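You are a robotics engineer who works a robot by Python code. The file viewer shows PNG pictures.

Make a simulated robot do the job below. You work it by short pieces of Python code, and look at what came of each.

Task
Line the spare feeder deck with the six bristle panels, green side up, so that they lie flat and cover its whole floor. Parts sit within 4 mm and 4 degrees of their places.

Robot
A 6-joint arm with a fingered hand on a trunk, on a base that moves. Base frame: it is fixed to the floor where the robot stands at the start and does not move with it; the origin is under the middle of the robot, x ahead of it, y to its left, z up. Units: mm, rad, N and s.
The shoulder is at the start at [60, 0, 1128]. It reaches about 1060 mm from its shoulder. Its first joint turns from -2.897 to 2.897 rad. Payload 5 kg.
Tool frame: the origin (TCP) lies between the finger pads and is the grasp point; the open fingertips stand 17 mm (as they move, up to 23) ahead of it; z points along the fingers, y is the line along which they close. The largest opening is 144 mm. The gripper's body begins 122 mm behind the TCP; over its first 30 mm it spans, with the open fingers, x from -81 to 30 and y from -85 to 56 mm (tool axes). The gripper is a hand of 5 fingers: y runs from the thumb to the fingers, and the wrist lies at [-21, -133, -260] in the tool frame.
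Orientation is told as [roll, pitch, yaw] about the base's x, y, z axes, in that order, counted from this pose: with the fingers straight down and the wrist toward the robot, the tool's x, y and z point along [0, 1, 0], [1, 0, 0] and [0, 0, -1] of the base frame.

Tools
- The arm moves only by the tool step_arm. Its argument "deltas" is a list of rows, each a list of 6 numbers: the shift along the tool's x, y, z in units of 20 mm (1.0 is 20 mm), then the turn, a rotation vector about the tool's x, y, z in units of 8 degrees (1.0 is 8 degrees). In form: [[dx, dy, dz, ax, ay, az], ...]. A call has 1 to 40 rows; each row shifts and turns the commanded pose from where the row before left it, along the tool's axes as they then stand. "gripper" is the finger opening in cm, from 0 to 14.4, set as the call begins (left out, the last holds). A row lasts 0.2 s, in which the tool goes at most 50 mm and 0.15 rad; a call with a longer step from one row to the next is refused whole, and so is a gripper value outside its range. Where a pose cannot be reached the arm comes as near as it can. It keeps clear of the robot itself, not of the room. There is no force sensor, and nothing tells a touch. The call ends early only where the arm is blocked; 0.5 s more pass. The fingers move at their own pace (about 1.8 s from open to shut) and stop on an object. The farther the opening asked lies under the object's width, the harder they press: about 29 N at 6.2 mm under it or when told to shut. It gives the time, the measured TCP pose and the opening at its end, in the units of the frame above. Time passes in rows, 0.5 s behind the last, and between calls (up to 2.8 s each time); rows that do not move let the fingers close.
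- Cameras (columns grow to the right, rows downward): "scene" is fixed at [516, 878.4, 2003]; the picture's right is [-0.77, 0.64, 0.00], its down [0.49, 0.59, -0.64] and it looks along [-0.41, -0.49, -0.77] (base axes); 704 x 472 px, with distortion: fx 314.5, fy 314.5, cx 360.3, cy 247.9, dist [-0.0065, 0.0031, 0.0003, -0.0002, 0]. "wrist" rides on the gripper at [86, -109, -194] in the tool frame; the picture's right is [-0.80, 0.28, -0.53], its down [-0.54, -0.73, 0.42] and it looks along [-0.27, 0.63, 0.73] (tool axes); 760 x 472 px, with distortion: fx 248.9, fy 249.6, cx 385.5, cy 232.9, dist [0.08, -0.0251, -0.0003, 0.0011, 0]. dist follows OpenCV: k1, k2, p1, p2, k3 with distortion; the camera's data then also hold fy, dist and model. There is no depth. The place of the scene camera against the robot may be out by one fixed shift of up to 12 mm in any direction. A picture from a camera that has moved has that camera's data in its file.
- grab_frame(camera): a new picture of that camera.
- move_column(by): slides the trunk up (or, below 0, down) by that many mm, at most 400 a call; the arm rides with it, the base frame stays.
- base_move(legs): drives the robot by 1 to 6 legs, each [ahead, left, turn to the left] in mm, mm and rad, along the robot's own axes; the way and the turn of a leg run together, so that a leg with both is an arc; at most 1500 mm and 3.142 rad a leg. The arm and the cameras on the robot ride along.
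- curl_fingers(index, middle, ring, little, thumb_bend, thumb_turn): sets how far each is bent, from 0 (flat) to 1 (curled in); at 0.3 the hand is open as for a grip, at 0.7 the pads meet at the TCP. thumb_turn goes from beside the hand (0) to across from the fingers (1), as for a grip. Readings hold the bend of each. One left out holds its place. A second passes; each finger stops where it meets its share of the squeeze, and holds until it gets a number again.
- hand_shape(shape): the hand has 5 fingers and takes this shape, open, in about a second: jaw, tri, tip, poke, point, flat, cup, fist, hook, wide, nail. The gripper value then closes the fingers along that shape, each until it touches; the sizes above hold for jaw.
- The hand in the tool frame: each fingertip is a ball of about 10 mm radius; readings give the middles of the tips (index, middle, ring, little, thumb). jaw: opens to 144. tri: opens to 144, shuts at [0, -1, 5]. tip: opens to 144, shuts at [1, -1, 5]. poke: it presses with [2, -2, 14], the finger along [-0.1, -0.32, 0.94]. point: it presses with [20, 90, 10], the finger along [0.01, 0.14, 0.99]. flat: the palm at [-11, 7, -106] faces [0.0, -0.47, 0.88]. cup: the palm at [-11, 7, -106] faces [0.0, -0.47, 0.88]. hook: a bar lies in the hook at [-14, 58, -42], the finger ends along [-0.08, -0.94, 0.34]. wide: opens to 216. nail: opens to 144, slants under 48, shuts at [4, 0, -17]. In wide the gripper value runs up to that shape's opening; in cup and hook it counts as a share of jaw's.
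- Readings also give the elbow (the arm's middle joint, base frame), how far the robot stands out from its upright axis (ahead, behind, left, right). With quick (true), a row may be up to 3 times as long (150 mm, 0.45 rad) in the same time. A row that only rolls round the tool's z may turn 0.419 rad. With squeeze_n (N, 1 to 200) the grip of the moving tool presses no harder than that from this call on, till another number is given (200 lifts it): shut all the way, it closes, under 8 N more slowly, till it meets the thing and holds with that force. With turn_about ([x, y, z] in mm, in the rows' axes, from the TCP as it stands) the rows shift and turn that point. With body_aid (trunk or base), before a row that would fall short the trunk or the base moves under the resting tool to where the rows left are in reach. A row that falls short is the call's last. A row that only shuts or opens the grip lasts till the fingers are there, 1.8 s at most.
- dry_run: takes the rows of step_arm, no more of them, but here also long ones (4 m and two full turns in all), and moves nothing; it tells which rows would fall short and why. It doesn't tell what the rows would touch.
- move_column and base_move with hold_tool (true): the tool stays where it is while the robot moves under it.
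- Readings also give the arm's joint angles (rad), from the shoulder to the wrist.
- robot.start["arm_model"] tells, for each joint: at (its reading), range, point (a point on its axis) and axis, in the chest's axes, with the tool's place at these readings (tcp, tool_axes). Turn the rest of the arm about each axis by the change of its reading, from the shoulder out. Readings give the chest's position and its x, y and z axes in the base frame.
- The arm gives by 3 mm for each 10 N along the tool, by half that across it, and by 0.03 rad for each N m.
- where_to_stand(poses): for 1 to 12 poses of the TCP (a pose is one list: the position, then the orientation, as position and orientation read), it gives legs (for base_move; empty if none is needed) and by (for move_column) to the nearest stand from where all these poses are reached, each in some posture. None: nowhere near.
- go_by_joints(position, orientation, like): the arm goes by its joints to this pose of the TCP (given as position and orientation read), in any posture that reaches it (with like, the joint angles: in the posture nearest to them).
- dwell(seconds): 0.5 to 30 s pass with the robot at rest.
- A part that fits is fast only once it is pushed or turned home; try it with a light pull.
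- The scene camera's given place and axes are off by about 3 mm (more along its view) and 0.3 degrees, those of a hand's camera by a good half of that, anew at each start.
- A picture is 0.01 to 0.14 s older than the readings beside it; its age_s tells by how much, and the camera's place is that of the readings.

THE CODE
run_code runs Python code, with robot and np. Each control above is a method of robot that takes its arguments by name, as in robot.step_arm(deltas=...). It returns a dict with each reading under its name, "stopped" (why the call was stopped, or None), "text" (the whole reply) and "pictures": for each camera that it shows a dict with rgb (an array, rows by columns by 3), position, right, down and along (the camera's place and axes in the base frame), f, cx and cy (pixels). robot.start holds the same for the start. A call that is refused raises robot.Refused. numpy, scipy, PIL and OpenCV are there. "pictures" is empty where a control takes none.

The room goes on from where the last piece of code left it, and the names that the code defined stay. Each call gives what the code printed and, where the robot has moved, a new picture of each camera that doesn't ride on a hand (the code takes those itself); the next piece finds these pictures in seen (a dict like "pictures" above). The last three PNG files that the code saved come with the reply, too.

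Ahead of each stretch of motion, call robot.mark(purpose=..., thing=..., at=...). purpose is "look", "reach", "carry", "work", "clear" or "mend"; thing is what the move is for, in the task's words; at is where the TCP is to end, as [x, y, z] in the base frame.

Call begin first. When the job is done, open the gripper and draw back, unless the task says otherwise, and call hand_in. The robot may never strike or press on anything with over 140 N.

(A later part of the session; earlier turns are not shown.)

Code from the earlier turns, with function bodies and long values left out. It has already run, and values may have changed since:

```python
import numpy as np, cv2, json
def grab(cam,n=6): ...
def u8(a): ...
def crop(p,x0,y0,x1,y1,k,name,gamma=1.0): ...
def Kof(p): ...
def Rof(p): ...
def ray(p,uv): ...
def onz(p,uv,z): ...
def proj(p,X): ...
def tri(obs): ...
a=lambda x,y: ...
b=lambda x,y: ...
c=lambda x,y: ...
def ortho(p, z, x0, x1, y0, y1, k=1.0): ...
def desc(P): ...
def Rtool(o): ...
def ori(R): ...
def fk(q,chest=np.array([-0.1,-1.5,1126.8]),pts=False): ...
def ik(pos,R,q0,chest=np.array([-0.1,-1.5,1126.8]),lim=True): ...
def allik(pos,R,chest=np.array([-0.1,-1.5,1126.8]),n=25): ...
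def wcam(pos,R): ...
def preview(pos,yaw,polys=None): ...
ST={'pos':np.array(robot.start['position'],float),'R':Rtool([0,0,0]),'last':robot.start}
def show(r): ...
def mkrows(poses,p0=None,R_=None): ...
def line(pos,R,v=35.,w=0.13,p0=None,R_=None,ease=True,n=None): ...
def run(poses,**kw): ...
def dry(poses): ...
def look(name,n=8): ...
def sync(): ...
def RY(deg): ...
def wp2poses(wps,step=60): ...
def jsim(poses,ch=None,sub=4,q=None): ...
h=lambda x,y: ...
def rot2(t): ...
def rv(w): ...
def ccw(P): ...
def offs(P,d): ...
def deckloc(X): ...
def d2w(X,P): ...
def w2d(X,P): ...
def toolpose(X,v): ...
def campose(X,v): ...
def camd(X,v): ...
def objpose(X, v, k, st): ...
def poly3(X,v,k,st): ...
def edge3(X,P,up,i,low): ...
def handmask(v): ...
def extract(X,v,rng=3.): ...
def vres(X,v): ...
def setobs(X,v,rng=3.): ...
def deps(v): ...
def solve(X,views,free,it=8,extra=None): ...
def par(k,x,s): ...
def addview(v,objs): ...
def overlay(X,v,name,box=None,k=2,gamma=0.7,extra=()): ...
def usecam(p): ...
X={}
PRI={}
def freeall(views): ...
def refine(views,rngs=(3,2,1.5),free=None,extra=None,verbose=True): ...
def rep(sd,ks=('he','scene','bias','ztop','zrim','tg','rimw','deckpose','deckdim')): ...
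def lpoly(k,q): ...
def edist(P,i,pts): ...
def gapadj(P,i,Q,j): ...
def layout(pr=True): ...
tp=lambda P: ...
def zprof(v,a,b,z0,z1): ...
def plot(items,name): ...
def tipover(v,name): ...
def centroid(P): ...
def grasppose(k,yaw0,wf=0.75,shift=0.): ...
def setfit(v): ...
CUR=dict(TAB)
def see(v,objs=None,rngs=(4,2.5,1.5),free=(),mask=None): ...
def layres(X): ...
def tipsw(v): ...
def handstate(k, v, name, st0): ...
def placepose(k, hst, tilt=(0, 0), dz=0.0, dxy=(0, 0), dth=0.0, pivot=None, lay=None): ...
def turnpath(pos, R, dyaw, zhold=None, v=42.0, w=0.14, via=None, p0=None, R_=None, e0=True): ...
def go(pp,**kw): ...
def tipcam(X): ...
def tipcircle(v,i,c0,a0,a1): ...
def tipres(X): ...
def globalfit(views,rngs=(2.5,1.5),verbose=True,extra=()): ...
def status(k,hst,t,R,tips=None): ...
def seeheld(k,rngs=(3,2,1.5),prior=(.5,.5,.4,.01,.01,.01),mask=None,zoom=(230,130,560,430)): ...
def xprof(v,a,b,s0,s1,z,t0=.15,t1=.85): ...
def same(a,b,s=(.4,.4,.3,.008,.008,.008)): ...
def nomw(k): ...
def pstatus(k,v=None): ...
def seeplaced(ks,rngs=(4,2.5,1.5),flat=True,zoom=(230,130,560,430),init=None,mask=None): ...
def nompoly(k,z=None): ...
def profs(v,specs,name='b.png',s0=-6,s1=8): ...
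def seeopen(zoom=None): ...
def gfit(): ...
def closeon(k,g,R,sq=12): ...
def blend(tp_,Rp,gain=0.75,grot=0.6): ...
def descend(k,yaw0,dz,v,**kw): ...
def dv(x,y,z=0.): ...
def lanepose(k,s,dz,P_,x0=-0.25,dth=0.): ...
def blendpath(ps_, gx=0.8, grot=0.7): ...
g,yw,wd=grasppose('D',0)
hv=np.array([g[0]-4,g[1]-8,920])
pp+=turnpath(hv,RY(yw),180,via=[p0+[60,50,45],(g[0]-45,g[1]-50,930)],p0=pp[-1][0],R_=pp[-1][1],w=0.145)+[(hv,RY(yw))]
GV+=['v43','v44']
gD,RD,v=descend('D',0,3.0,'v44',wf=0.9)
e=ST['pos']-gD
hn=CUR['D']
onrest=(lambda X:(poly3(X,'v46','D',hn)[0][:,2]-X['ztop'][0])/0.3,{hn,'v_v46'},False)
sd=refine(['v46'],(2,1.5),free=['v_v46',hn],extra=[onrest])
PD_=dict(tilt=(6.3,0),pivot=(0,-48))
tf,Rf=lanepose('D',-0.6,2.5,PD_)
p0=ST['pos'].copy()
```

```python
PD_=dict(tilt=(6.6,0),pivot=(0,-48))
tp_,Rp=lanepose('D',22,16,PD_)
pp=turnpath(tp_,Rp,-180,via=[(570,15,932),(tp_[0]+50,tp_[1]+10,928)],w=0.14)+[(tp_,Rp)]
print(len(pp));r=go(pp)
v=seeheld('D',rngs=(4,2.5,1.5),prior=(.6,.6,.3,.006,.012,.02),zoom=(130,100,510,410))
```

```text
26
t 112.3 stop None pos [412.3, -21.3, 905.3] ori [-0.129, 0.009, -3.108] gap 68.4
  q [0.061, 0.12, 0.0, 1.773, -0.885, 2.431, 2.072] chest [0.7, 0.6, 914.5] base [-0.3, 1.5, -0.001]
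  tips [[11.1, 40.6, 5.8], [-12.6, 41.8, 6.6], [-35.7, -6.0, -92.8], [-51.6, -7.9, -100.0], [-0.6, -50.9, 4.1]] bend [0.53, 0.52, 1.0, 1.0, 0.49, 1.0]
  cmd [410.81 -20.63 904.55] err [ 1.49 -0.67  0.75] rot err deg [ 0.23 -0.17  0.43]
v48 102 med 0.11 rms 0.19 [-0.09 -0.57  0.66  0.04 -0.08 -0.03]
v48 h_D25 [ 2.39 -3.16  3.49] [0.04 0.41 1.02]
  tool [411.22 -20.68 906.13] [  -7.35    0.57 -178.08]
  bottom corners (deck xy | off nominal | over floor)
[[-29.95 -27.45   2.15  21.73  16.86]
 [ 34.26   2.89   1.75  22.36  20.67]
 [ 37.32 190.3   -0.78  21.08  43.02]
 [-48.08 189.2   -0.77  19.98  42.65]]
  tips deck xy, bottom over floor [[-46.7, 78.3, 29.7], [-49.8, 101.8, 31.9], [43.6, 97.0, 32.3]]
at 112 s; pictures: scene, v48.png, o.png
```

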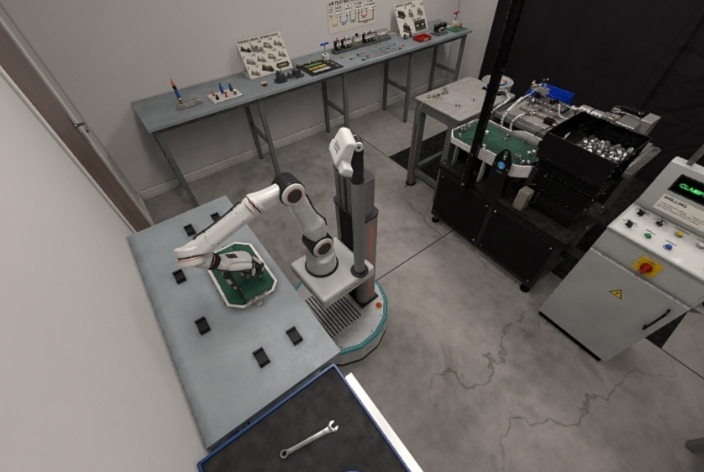

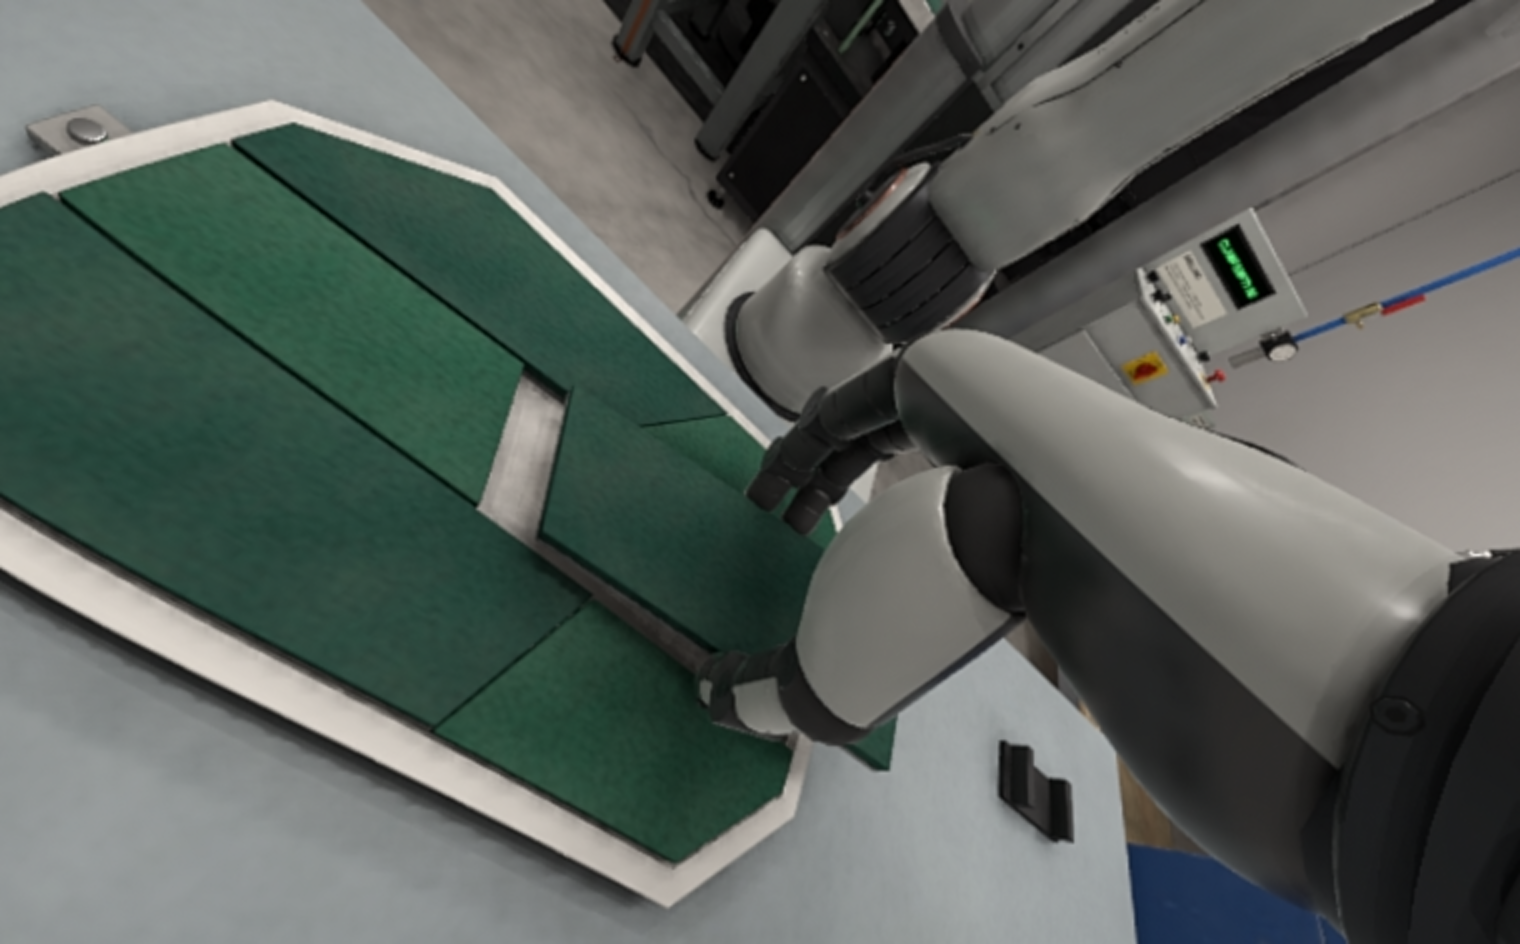

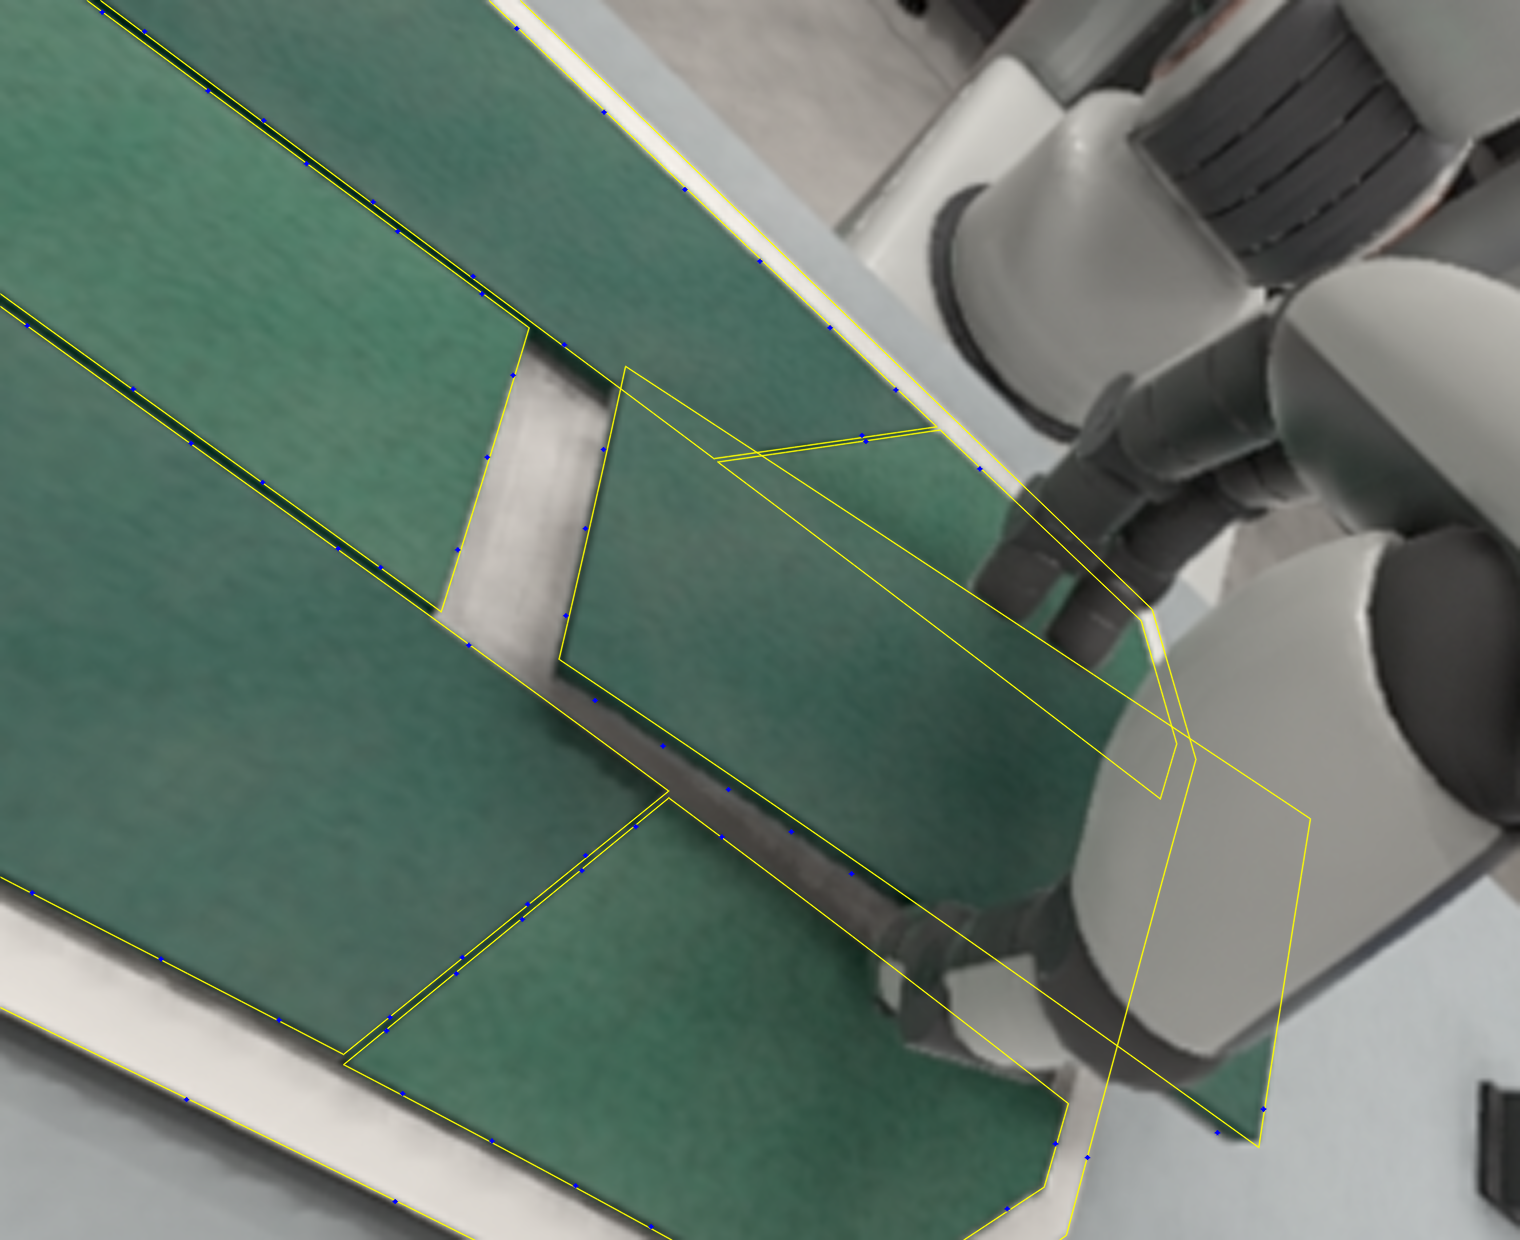

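```python
GV+=['v45','v48'];PRI[CUR['D']]=(X[CUR['D']].copy(),np.array([3,3,.4,.006,.015,.03]));sd=gfit()
for k in 'ABCEF': pstatus(k,'v48')
setfit('v48');status('D',CUR['D'],ST['pos'],ST['R'])
pp=blendpath([lanepose('D',s,dz,PD_,x0=-0.3) for s,dz in((22,15),(20,11),(15,6),(9,3.8),(9,3.8))],0.9,0.85)
r=go(pp)
v=seeheld('D',prior=(.2,.2,.15,.003,.003,.005),zoom=(130,100,510,410))
```

```text
he [ 2.0989 -3.9514 -2.2046  0.     -0.0027 -0.0005] +- [0.2531 0.2804 0.4915 0.0007 0.0006 0.0008]
bias [ 0.   -0.1   0.32 -0.  ] +- [0.15 0.07 0.04 0.08]
tg [7.5] +- [0.13]
ztop [881.82] +- [0.54]
zrim [866.93] +- [0.53]
zpl [871.33] +- [0.54]
rimw [12.] +- [0.01]
deckpose [ 414.09   -112.7575   -0.0467] +- [0.2208 0.2262 0.0008]
deckdim [100.06 169.99  49.87  20.19  41.94  30.2 ] +- [0.12 0.17 0.12 0.11 0.16 0.15]
gaps [1.   1.12] +- [0.26 0.29]
lay rms 0.06420986640053053
  A centre off [ 0.9  -1.26] turn 0.12 corner offs [[0.8, -1.2], [0.7, -1.3], [0.7, -1.3], [1.0, -1.3], [1.1, -1.2]] z [4.4 4.4 4.4 4.4 4.4]
  B centre off [-1.02 -0.24] turn 0.03 corner offs [[-1.1, -0.2], [-1.0, -0.3], [-1.0, -0.3], [-1.0, -0.2], [-1.1, -0.2]] z [4.4 4.4 4.4 4.4 4.4]
  C centre off [ 0.2  -0.94] turn 0.12 corner offs [[0.4, -1.0], [0.4, -0.9], [0.4, -0.9], [0.0, -0.9], [-0.0, -1.0]] z [4.4 4.4 4.4 4.4 4.4]
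  E centre off [-0.19  0.49] turn 0.17 corner offs [[-0.3, 0.4], [0.0, 0.4], [0.0, 0.6], [-0.4, 0.6]] z [4.4 4.4 4.4 4.4]
  F centre off [-0.86 -0.05] turn 0.13 corner offs [[-1.0, 0.0], [-1.1, -0.1], [-0.7, -0.1], [-0.6, -0.0], [-0.6, 0.0]] z [4.4 4.4 4.4 4.4 4.4]
  bottom corners (deck xy | off nominal | over floor)
[[-29.91 -27.44   2.26  21.94  16.89]
 [ 34.31   2.89   1.86  22.57  20.65]
 [ 37.48 190.31  -0.65  21.31  42.88]
 [-48.02 189.23  -0.65  20.21  42.52]]
  tips deck xy, bottom over floor [[-46.7, 78.4, 29.6], [-49.8, 101.8, 31.9], [43.6, 97.0, 32.2]]
t 113.6 stop None pos [409.1, -34.2, 890.4] ori [-0.127, 0.006, -3.118] gap 68.4
  q [0.089, 0.131, 0.0, 1.798, -0.855, 2.372, 2.094] chest [0.6, 0.6, 914.5] base [-0.3, 1.5, -0.001]
  tips [[11.1, 40.6, 5.8], [-12.6, 41.8, 6.6], [-35.7, -6.0, -92.8], [-51.6, -7.9, -100.0], [-0.6, -50.9, 4.1]] bend [0.53, 0.53, 1.0, 1.0, 0.49, 1.0]
  cmd [409.73 -33.76 892.35] err [-0.63 -0.44 -1.95] rot err deg [ 0.05 -0.03  0.08]
v49 101 med 0.06 rms 0.13 [-0.38 -0.42 -0.76  0.01 -0.1  -0.03]
v49 h_D26 [ 2.45 -3.47  3.48] [0.06 0.44 0.96]
  tool [409.71 -32.74 891.71] [  -7.4     0.35 -178.67]
  bottom corners (deck xy | off nominal | over floor)
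[[-32.01 -39.31   0.16  10.07   2.53]
 [ 32.51  -9.59   0.06  10.09   6.12]
 [ 37.5  177.78  -0.64   8.78  28.49]
 [-48.01 177.5   -0.63   8.48  28.4 ]]
  tips deck xy, bottom over floor [[-47.8, 66.7, 15.5], [-50.7, 90.1, 17.7], [42.6, 84.4, 17.7]]
at 114 s; pictures: scene, v49.png, o.png
```

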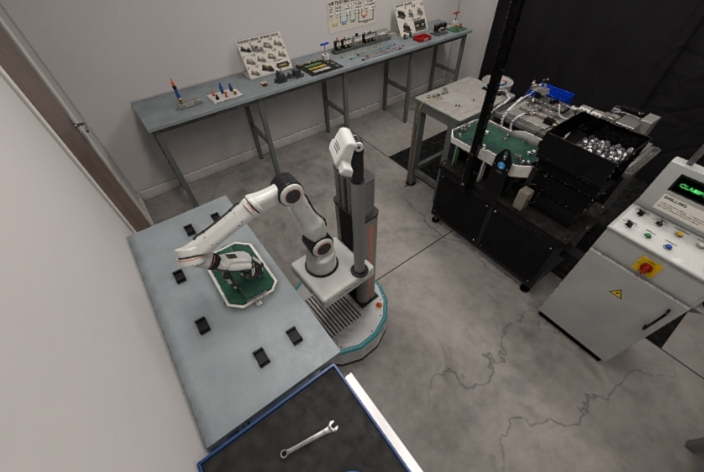

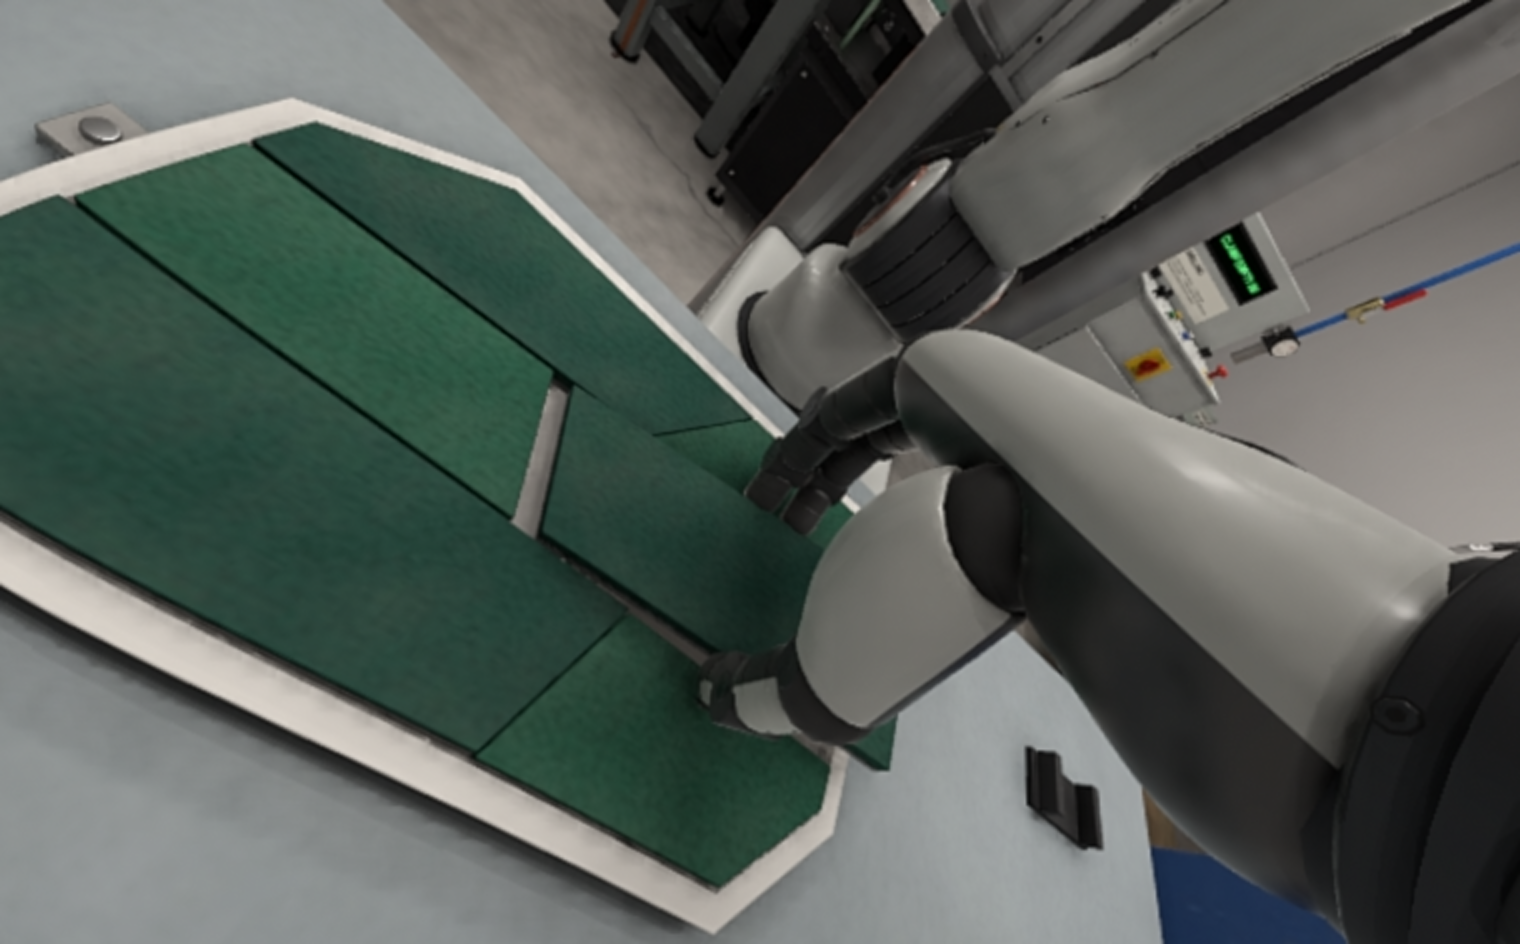

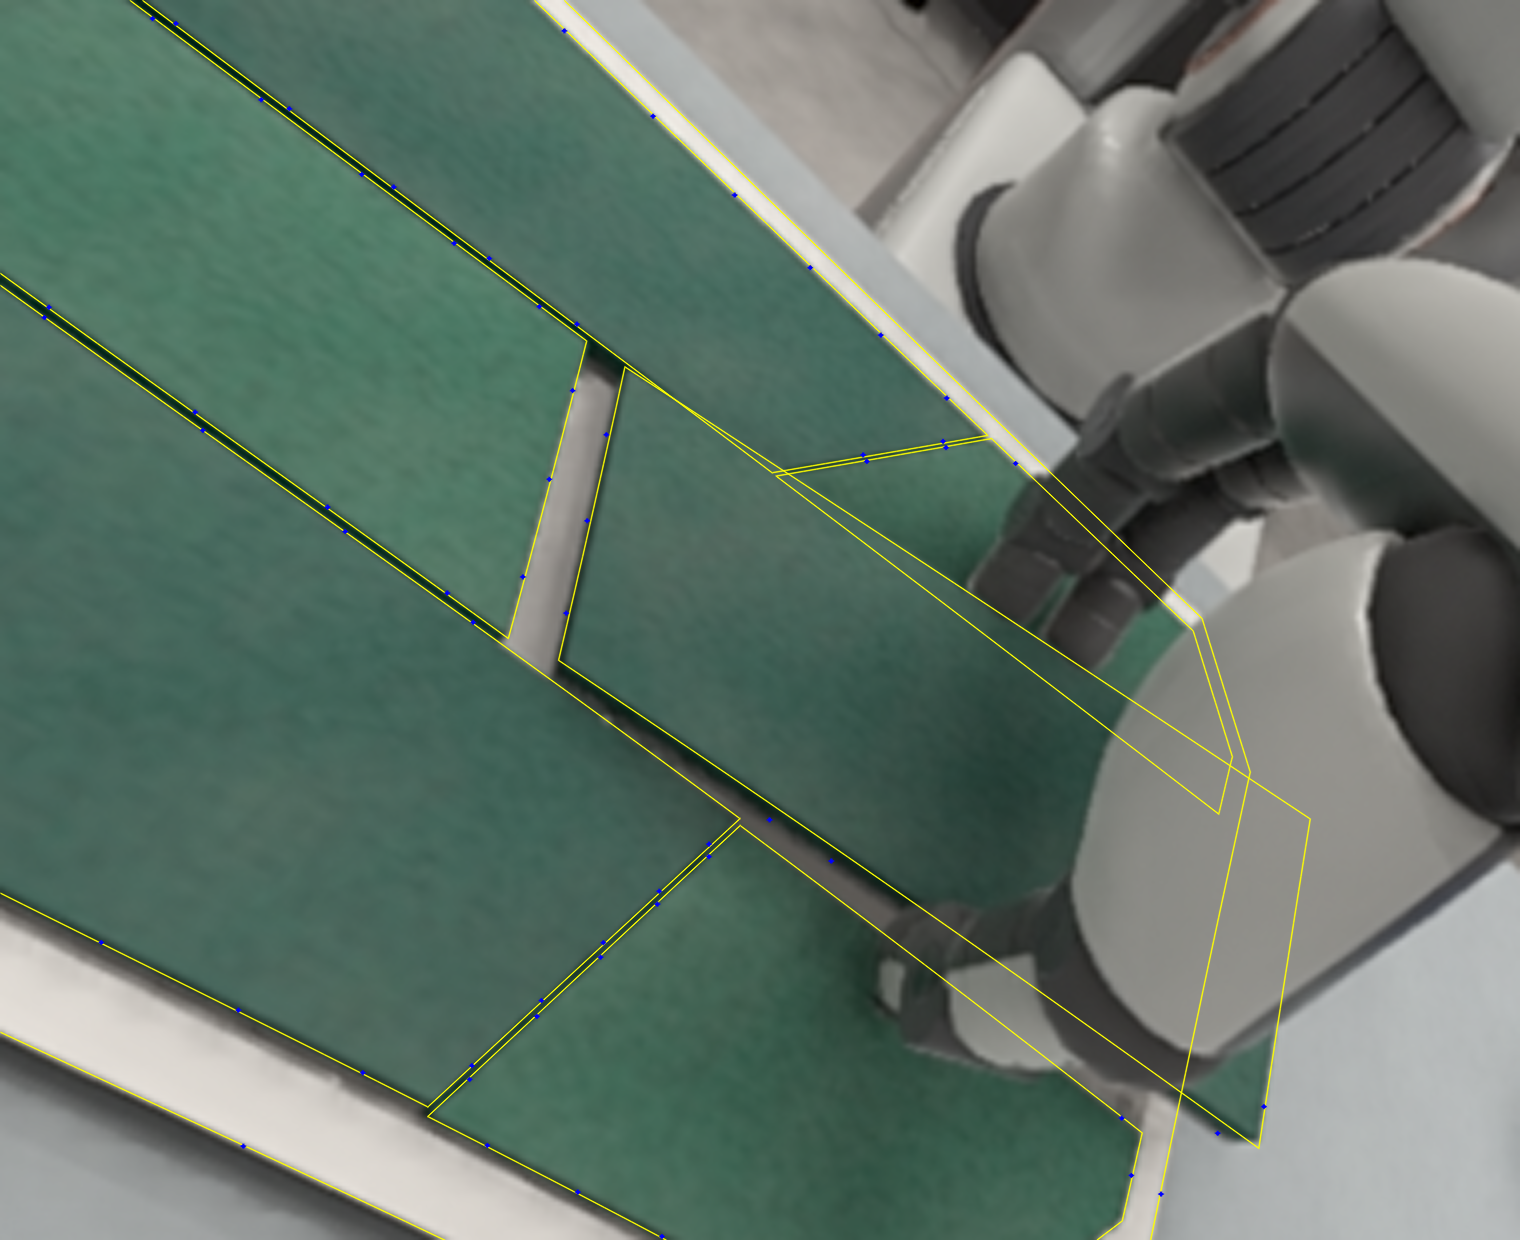

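```python
print(ST['pos'], CUR)
try:
    print(PD_)
except Exception as e: print(e)
pp=[lanepose('D',s,dz,PD_,x0=-0.3) for s,dz in ((10,3),(4,3),(-0.5,2.8),(-0.5,2.8))]
for p in pp: print(np.round(p[0],2), np.round(p[1],4).tolist())
print(np.round(ST['R'],4).tolist())
```

```text
[409.71 -32.74 891.71] {'A': 'p_A2', 'B': 'p_B7', 'C': 'p_C3', 'D': 'h_D26', 'E': 'p_E9', 'F': 'p_F8'}
{'tilt': (6.6, 0), 'pivot': (0, -48)}
[409.49 -32.77 891.57] [[0.02, -0.9998, 0.0023], [-0.9919, -0.0196, 0.1254], [-0.1253, -0.0048, -0.9921]]
[409.34 -38.77 891.57] [[0.02, -0.9998, 0.0023], [-0.9919, -0.0196, 0.1254], [-0.1253, -0.0048, -0.9921]]
[409.22 -43.27 891.37] [[0.02, -0.9998, 0.0023], [-0.9919, -0.0196, 0.1254], [-0.1253, -0.0048, -0.9921]]
[409.22 -43.27 891.37] [[0.02, -0.9998, 0.0023], [-0.9919, -0.0196, 0.1254], [-0.1253, -0.0048, -0.9921]]
[[0.0237, -0.9997, 0.0031], [-0.9914, -0.0231, 0.1289], [-0.1288, -0.0061, -0.9916]]
at 114 s; pictures: none, as the robot has not moved
```

```python
pp=[lanepose('D',s,dz,PD_,x0=-0.3) for s,dz in ((4,3),(-0.5,2.9),(-0.5,2.9))]
robot.mark(purpose='carry',thing='sixth bristle panel',at=[float(a) for a in pp[-1][0]])
go(pp)
seeheld('D',prior=(.2,.2,.15,.003,.003,.005),zoom=(130,100,510,410))
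```

```text
t 114.4 stop None pos [408.7, -45.1, 892.7] ori [-0.126, 0.002, -3.128] gap 68.4
  q [0.113, 0.134, 0.0, 1.794, -0.869, 2.377, 2.077] chest [0.6, 0.6, 914.5] base [-0.3, 1.5, -0.001]
  tips [[11.1, 40.6, 5.8], [-12.0, 40.5, 6.2], [-35.7, -6.0, -92.8], [-51.6, -7.9, -100.0], [-0.6, -50.9, 4.1]] bend [0.53, 0.53, 1.0, 1.0, 0.49, 1.0]
  cmd [409.22 -43.27 891.47] err [-0.52 -1.83  1.23] rot err deg [ 0.02  0.16 -0.34]
v50 96 med 0.08 rms 0.28 [-1.6  -0.17 -0.11  0.1  -0.02  0.03]
v50 h_D27 [ 2.42 -3.51  3.47] [0.06 0.44 1.2 ]
  tool [409.09 -43.53 891.52] [  -7.36    0.22 -179.24]
  bottom corners (deck xy | off nominal | over floor)
[[-33.82 -49.75  -1.65  -0.37   2.52]
 [ 31.11 -20.93  -1.34  -1.25   5.91]
 [ 38.77 166.37   0.64  -2.63  28.1 ]
 [-46.73 167.28   0.65  -1.74  28.24]]
  tips deck xy, bottom over floor [[-48.1, 56.2, 15.4], [-49.4, 79.2, 17.9], [42.5, 73.1, 17.4]]
at 114 s; pictures: scene, v50.png, o.png
```

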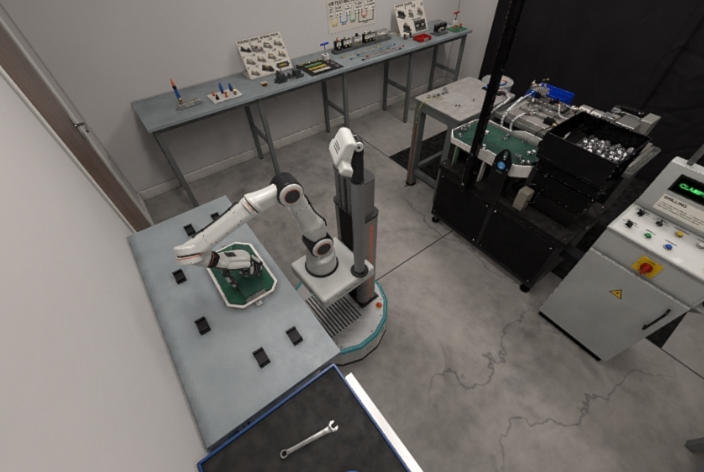

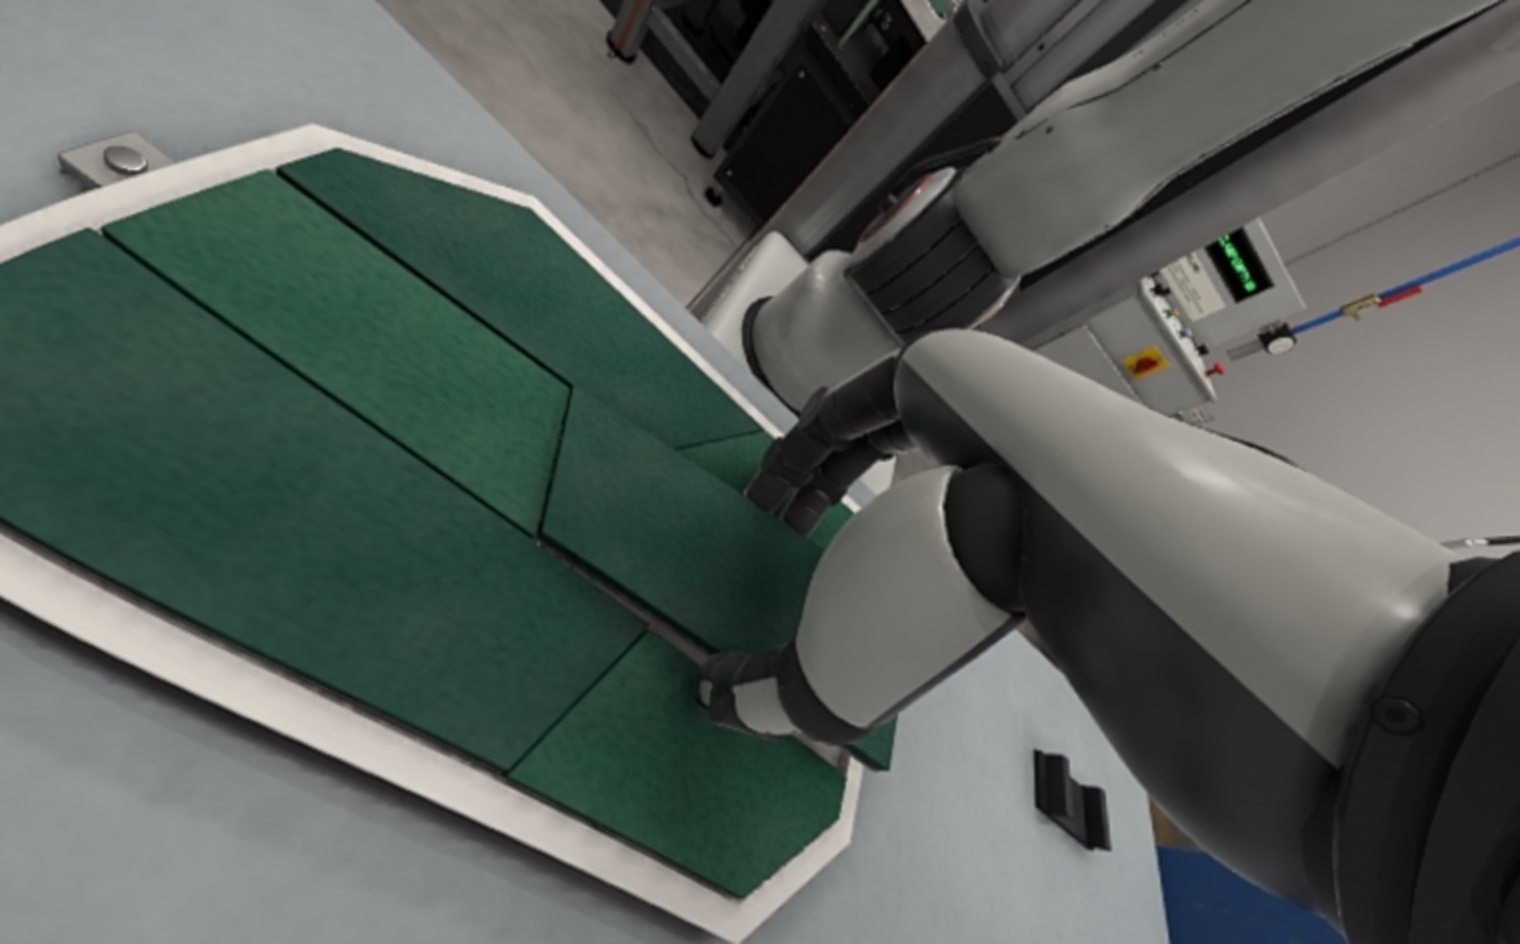

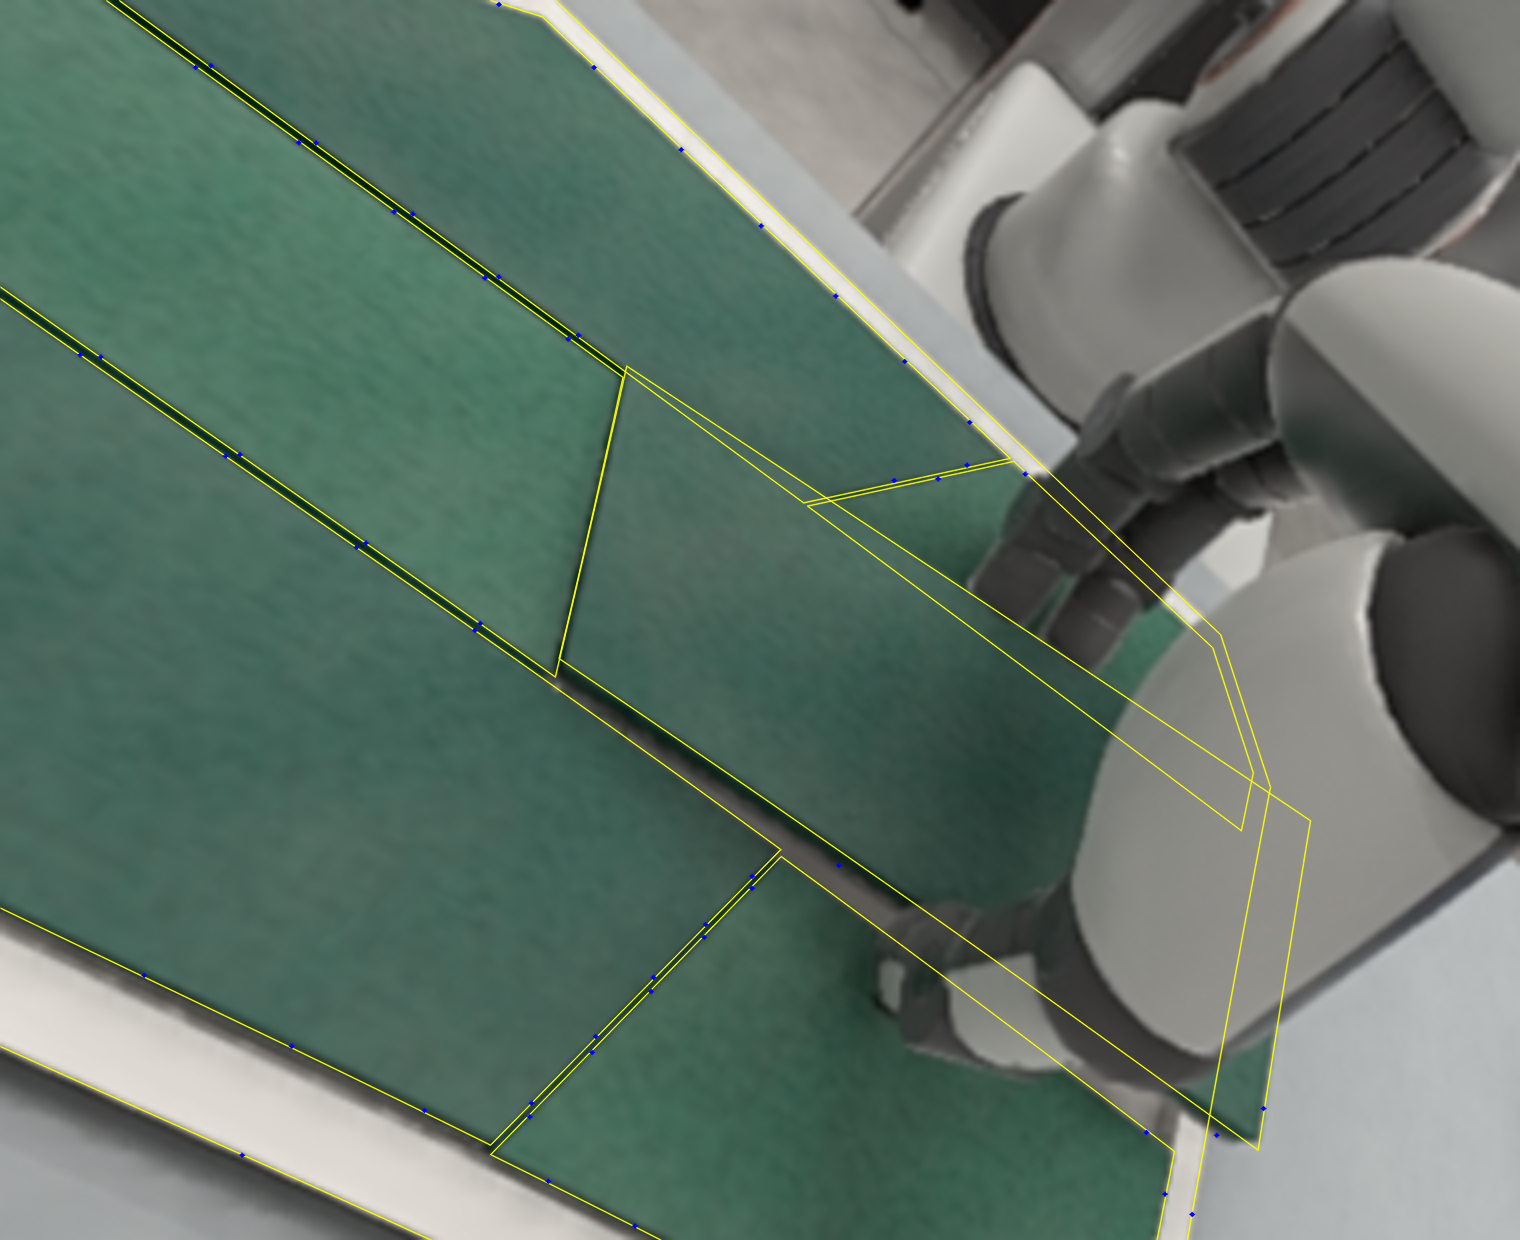

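```python
robot.mark(purpose='clear',thing='sixth bristle panel',at=[float(a) for a in ST['pos']])
run([(ST['pos'],ST['R'])],gripper=8.5)
seeplaced('DE',zoom=(130,100,510,410))
```

```text
t 115.9 stop None pos [408.7, -45.2, 892.5] ori [-0.126, 0.004, -3.128] gap 89.0
  q [0.113, 0.133, 0.0, 1.796, -0.867, 2.374, 2.079] chest [0.6, 0.5, 914.4] base [-0.3, 1.5, -0.001]
  tips [[11.5, 56.8, 6.1], [-12.7, 52.1, 6.1], [-34.9, -10.7, -80.9], [-51.6, -10.6, -90.5], [-0.4, -53.5, 5.2]] bend [0.44, 0.46, 0.96, 0.97, 0.45, 1.0]
  cmd [409.09 -43.53 891.52] err [-0.39 -1.67  0.98] rot err deg [-0.14 -0.01  0.02]
v51 117 med 0.08 rms 0.15 [-1.53 -0.22 -0.3   0.05 -0.03  0.02]
v51 tool [409.11 -43.61 891.15] [  -7.3    0.3 -179.2]
  D centre off [-0.58 -0.58] turn 0.04 corner offs [[-0.5, -0.6], [-0.5, -0.6], [-0.6, -0.5], [-0.6, -0.6]] z [4.4 4.4 4.4 4.4]
  E centre off [ 0.09 -0.58] turn 0.03 corner offs [[0.1, -0.6], [0.1, -0.6], [0.1, -0.6], [0.0, -0.6]] z [4.4 4.4 4.4 4.4]
  tips deck xy, bottom over floor [[-64.2, 54.8, 14.5], [-61.0, 79.0, 17.6], [45.2, 73.1, 16.0]]
at 116 s; pictures: scene, v51.png, o.png
```

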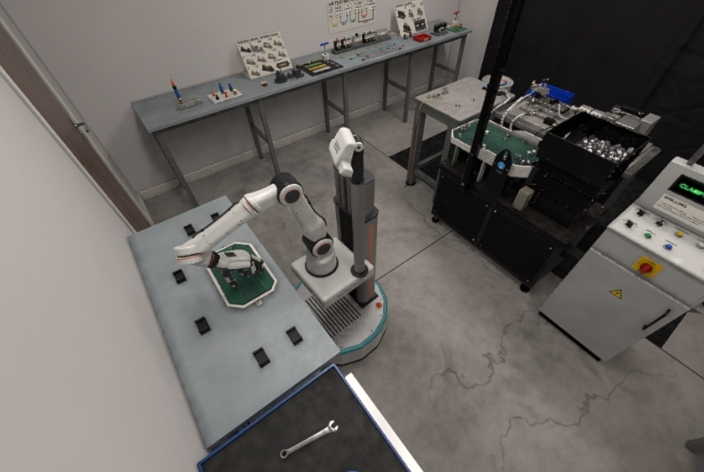

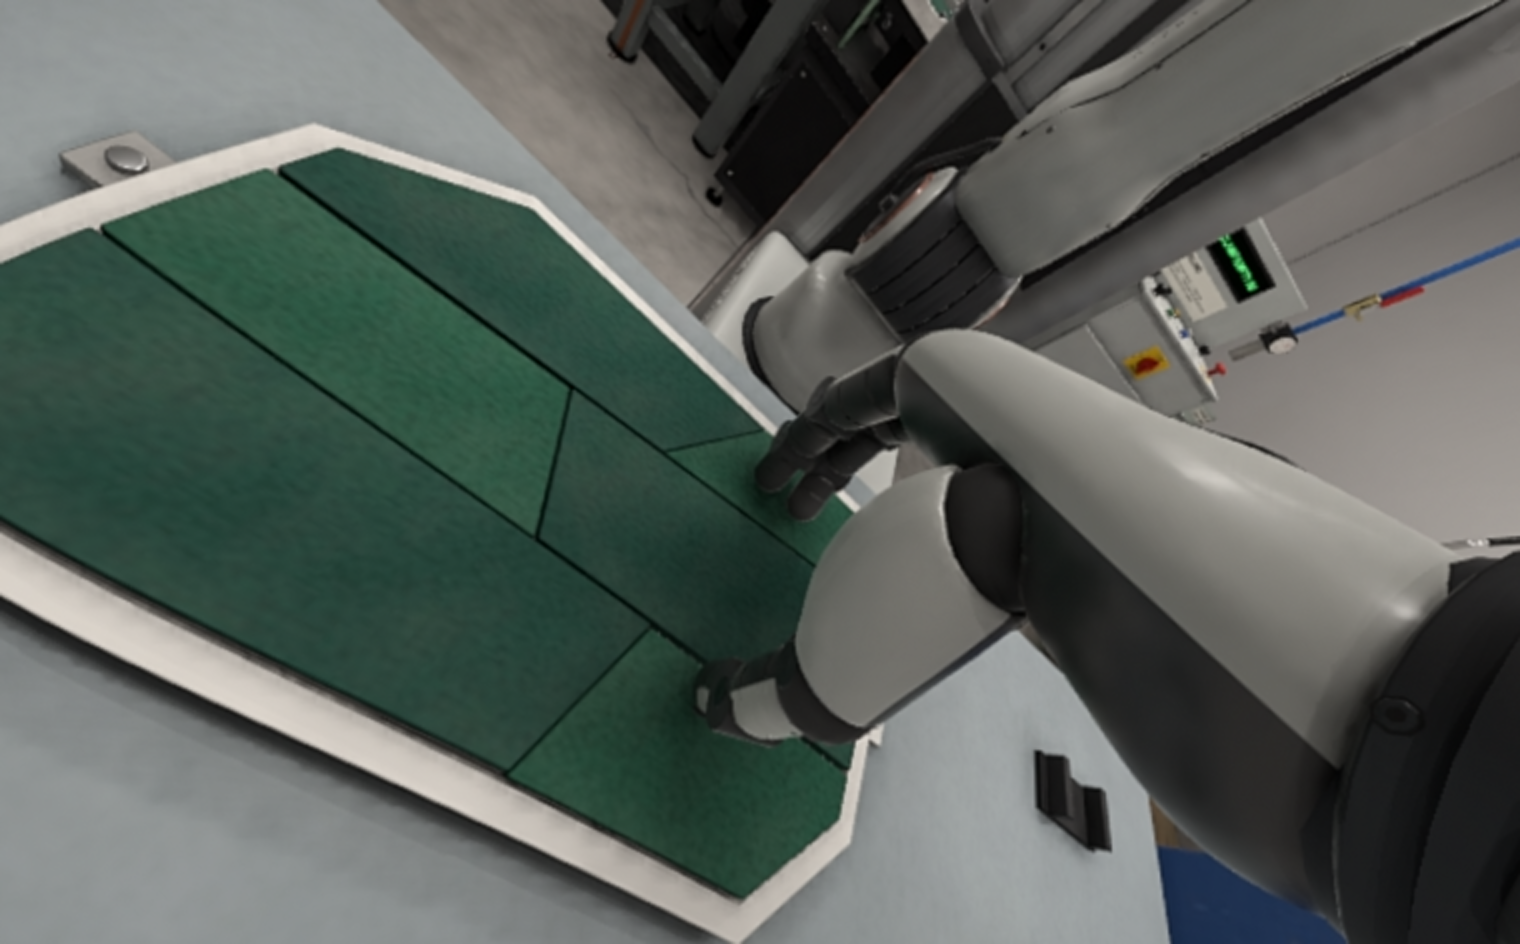

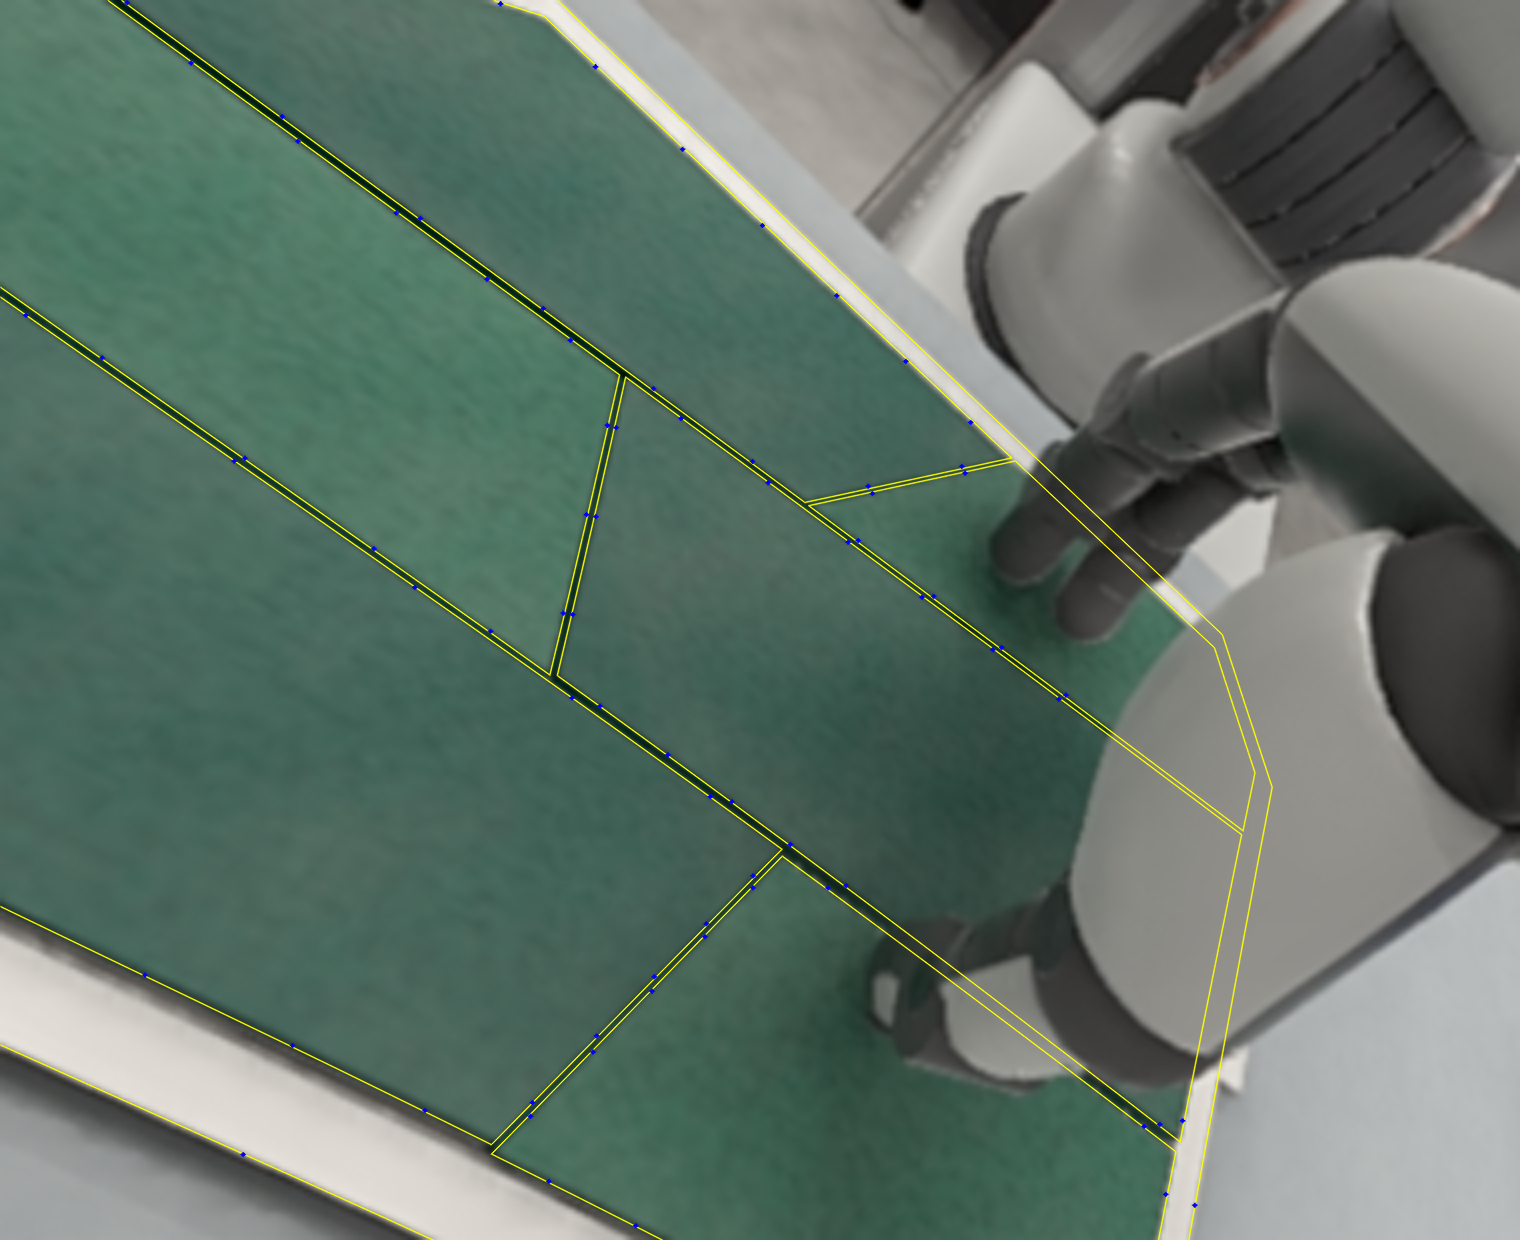

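```python
p0=ST['pos'].copy();R0=ST['R'].copy()
def path(end):
    a=p0+[0,0,15];b=p0+[0,3,40];end=np.array(end,float)
    pts=[a,b]
    c=b+[0,5,45]
    for t in np.linspace(0,1,7)[1:]:
        pts.append((1-t)**2*b+2*t*(1-t)*c+t*t*end)
    return [(p,R0) for p in pts]
for end in ([430,100,1020],[450,100,1030],[410,100,1000],[470,90,1040]):
    pp=path(end);r=robot.dry_run(deltas=mkrows(pp));print(end,r['text'][:400], np.linalg.norm(np.diff([p[0] for p in pp],axis=0),axis=1).round())
```

```text
[430, 100, 1020] would fall short: row 6, 7, 8 (row 6: joint 5 at its end (1 is at the shoulder); short by 30.0 mm and 0.0 rad; the last pose is in reach with the trunk moved by 50.0 mm; with body_aid the robot looks for a place from which the rows are in reach)
fingertips at the last pose, as now bent (base frame): [[373.0, 87.0, 1012.0], [377.0, 110.0, 1015.0], [439.0, 124.0, 1104.0], [440.0, 139.0, 1115.0], [48 [25. 16. 20. 25. 31. 38. 45.]
[450, 100, 1030] would fall short: row 5, 6, 7, 8 (row 5: joint 5 at its end (1 is at the shoulder); short by 6.0 mm and 0.0 rad; the last pose is in reach with the trunk moved by 100.0 mm; with body_aid the robot looks for a place from which the rows are in reach)
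fingertips at the last pose, as now bent (base frame): [[393.0, 87.0, 1022.0], [397.0, 111.0, 1025.0], [459.0, 124.0, 1114.0], [460.0, 140.0, 1125.0],  [25. 16. 20. 26. 33. 40. 47.]
[410, 100, 1000] would fall short: row 7 (row 7: joint 5 at its end (1 is at the shoulder); short by 37.0 mm and 0.0 rad; the last pose is in reach with the trunk moved by 50.0 mm; with body_aid the robot looks for a place from which the rows are in reach)
fingertips at the last pose, as now bent (base frame): [[353.0, 86.0, 992.0], [357.0, 110.0, 995.0], [419.0, 124.0, 1084.0], [420.0, 139.0, 1095.0], [463.0, 100 [25. 15. 18. 23. 29. 36. 42.]
[470, 90, 1040] would fall short: row 5, 6, 7, 8 (row 5: joint 5 at its end (1 is at the shoulder); short by 10.0 mm and 0.0 rad; the last pose is in reach with the trunk moved by 100.0 mm; with body_aid the robot looks for a place from which the rows are in reach)
fingertips at the last pose, as now bent (base frame): [[413.0, 77.0, 1032.0], [417.0, 101.0, 1035.0], [479.0, 114.0, 1124.0], [480.0, 130.0, 1135.0], [25. 16. 21. 27. 33. 40. 48.]
at 116 s; pictures: scene
```

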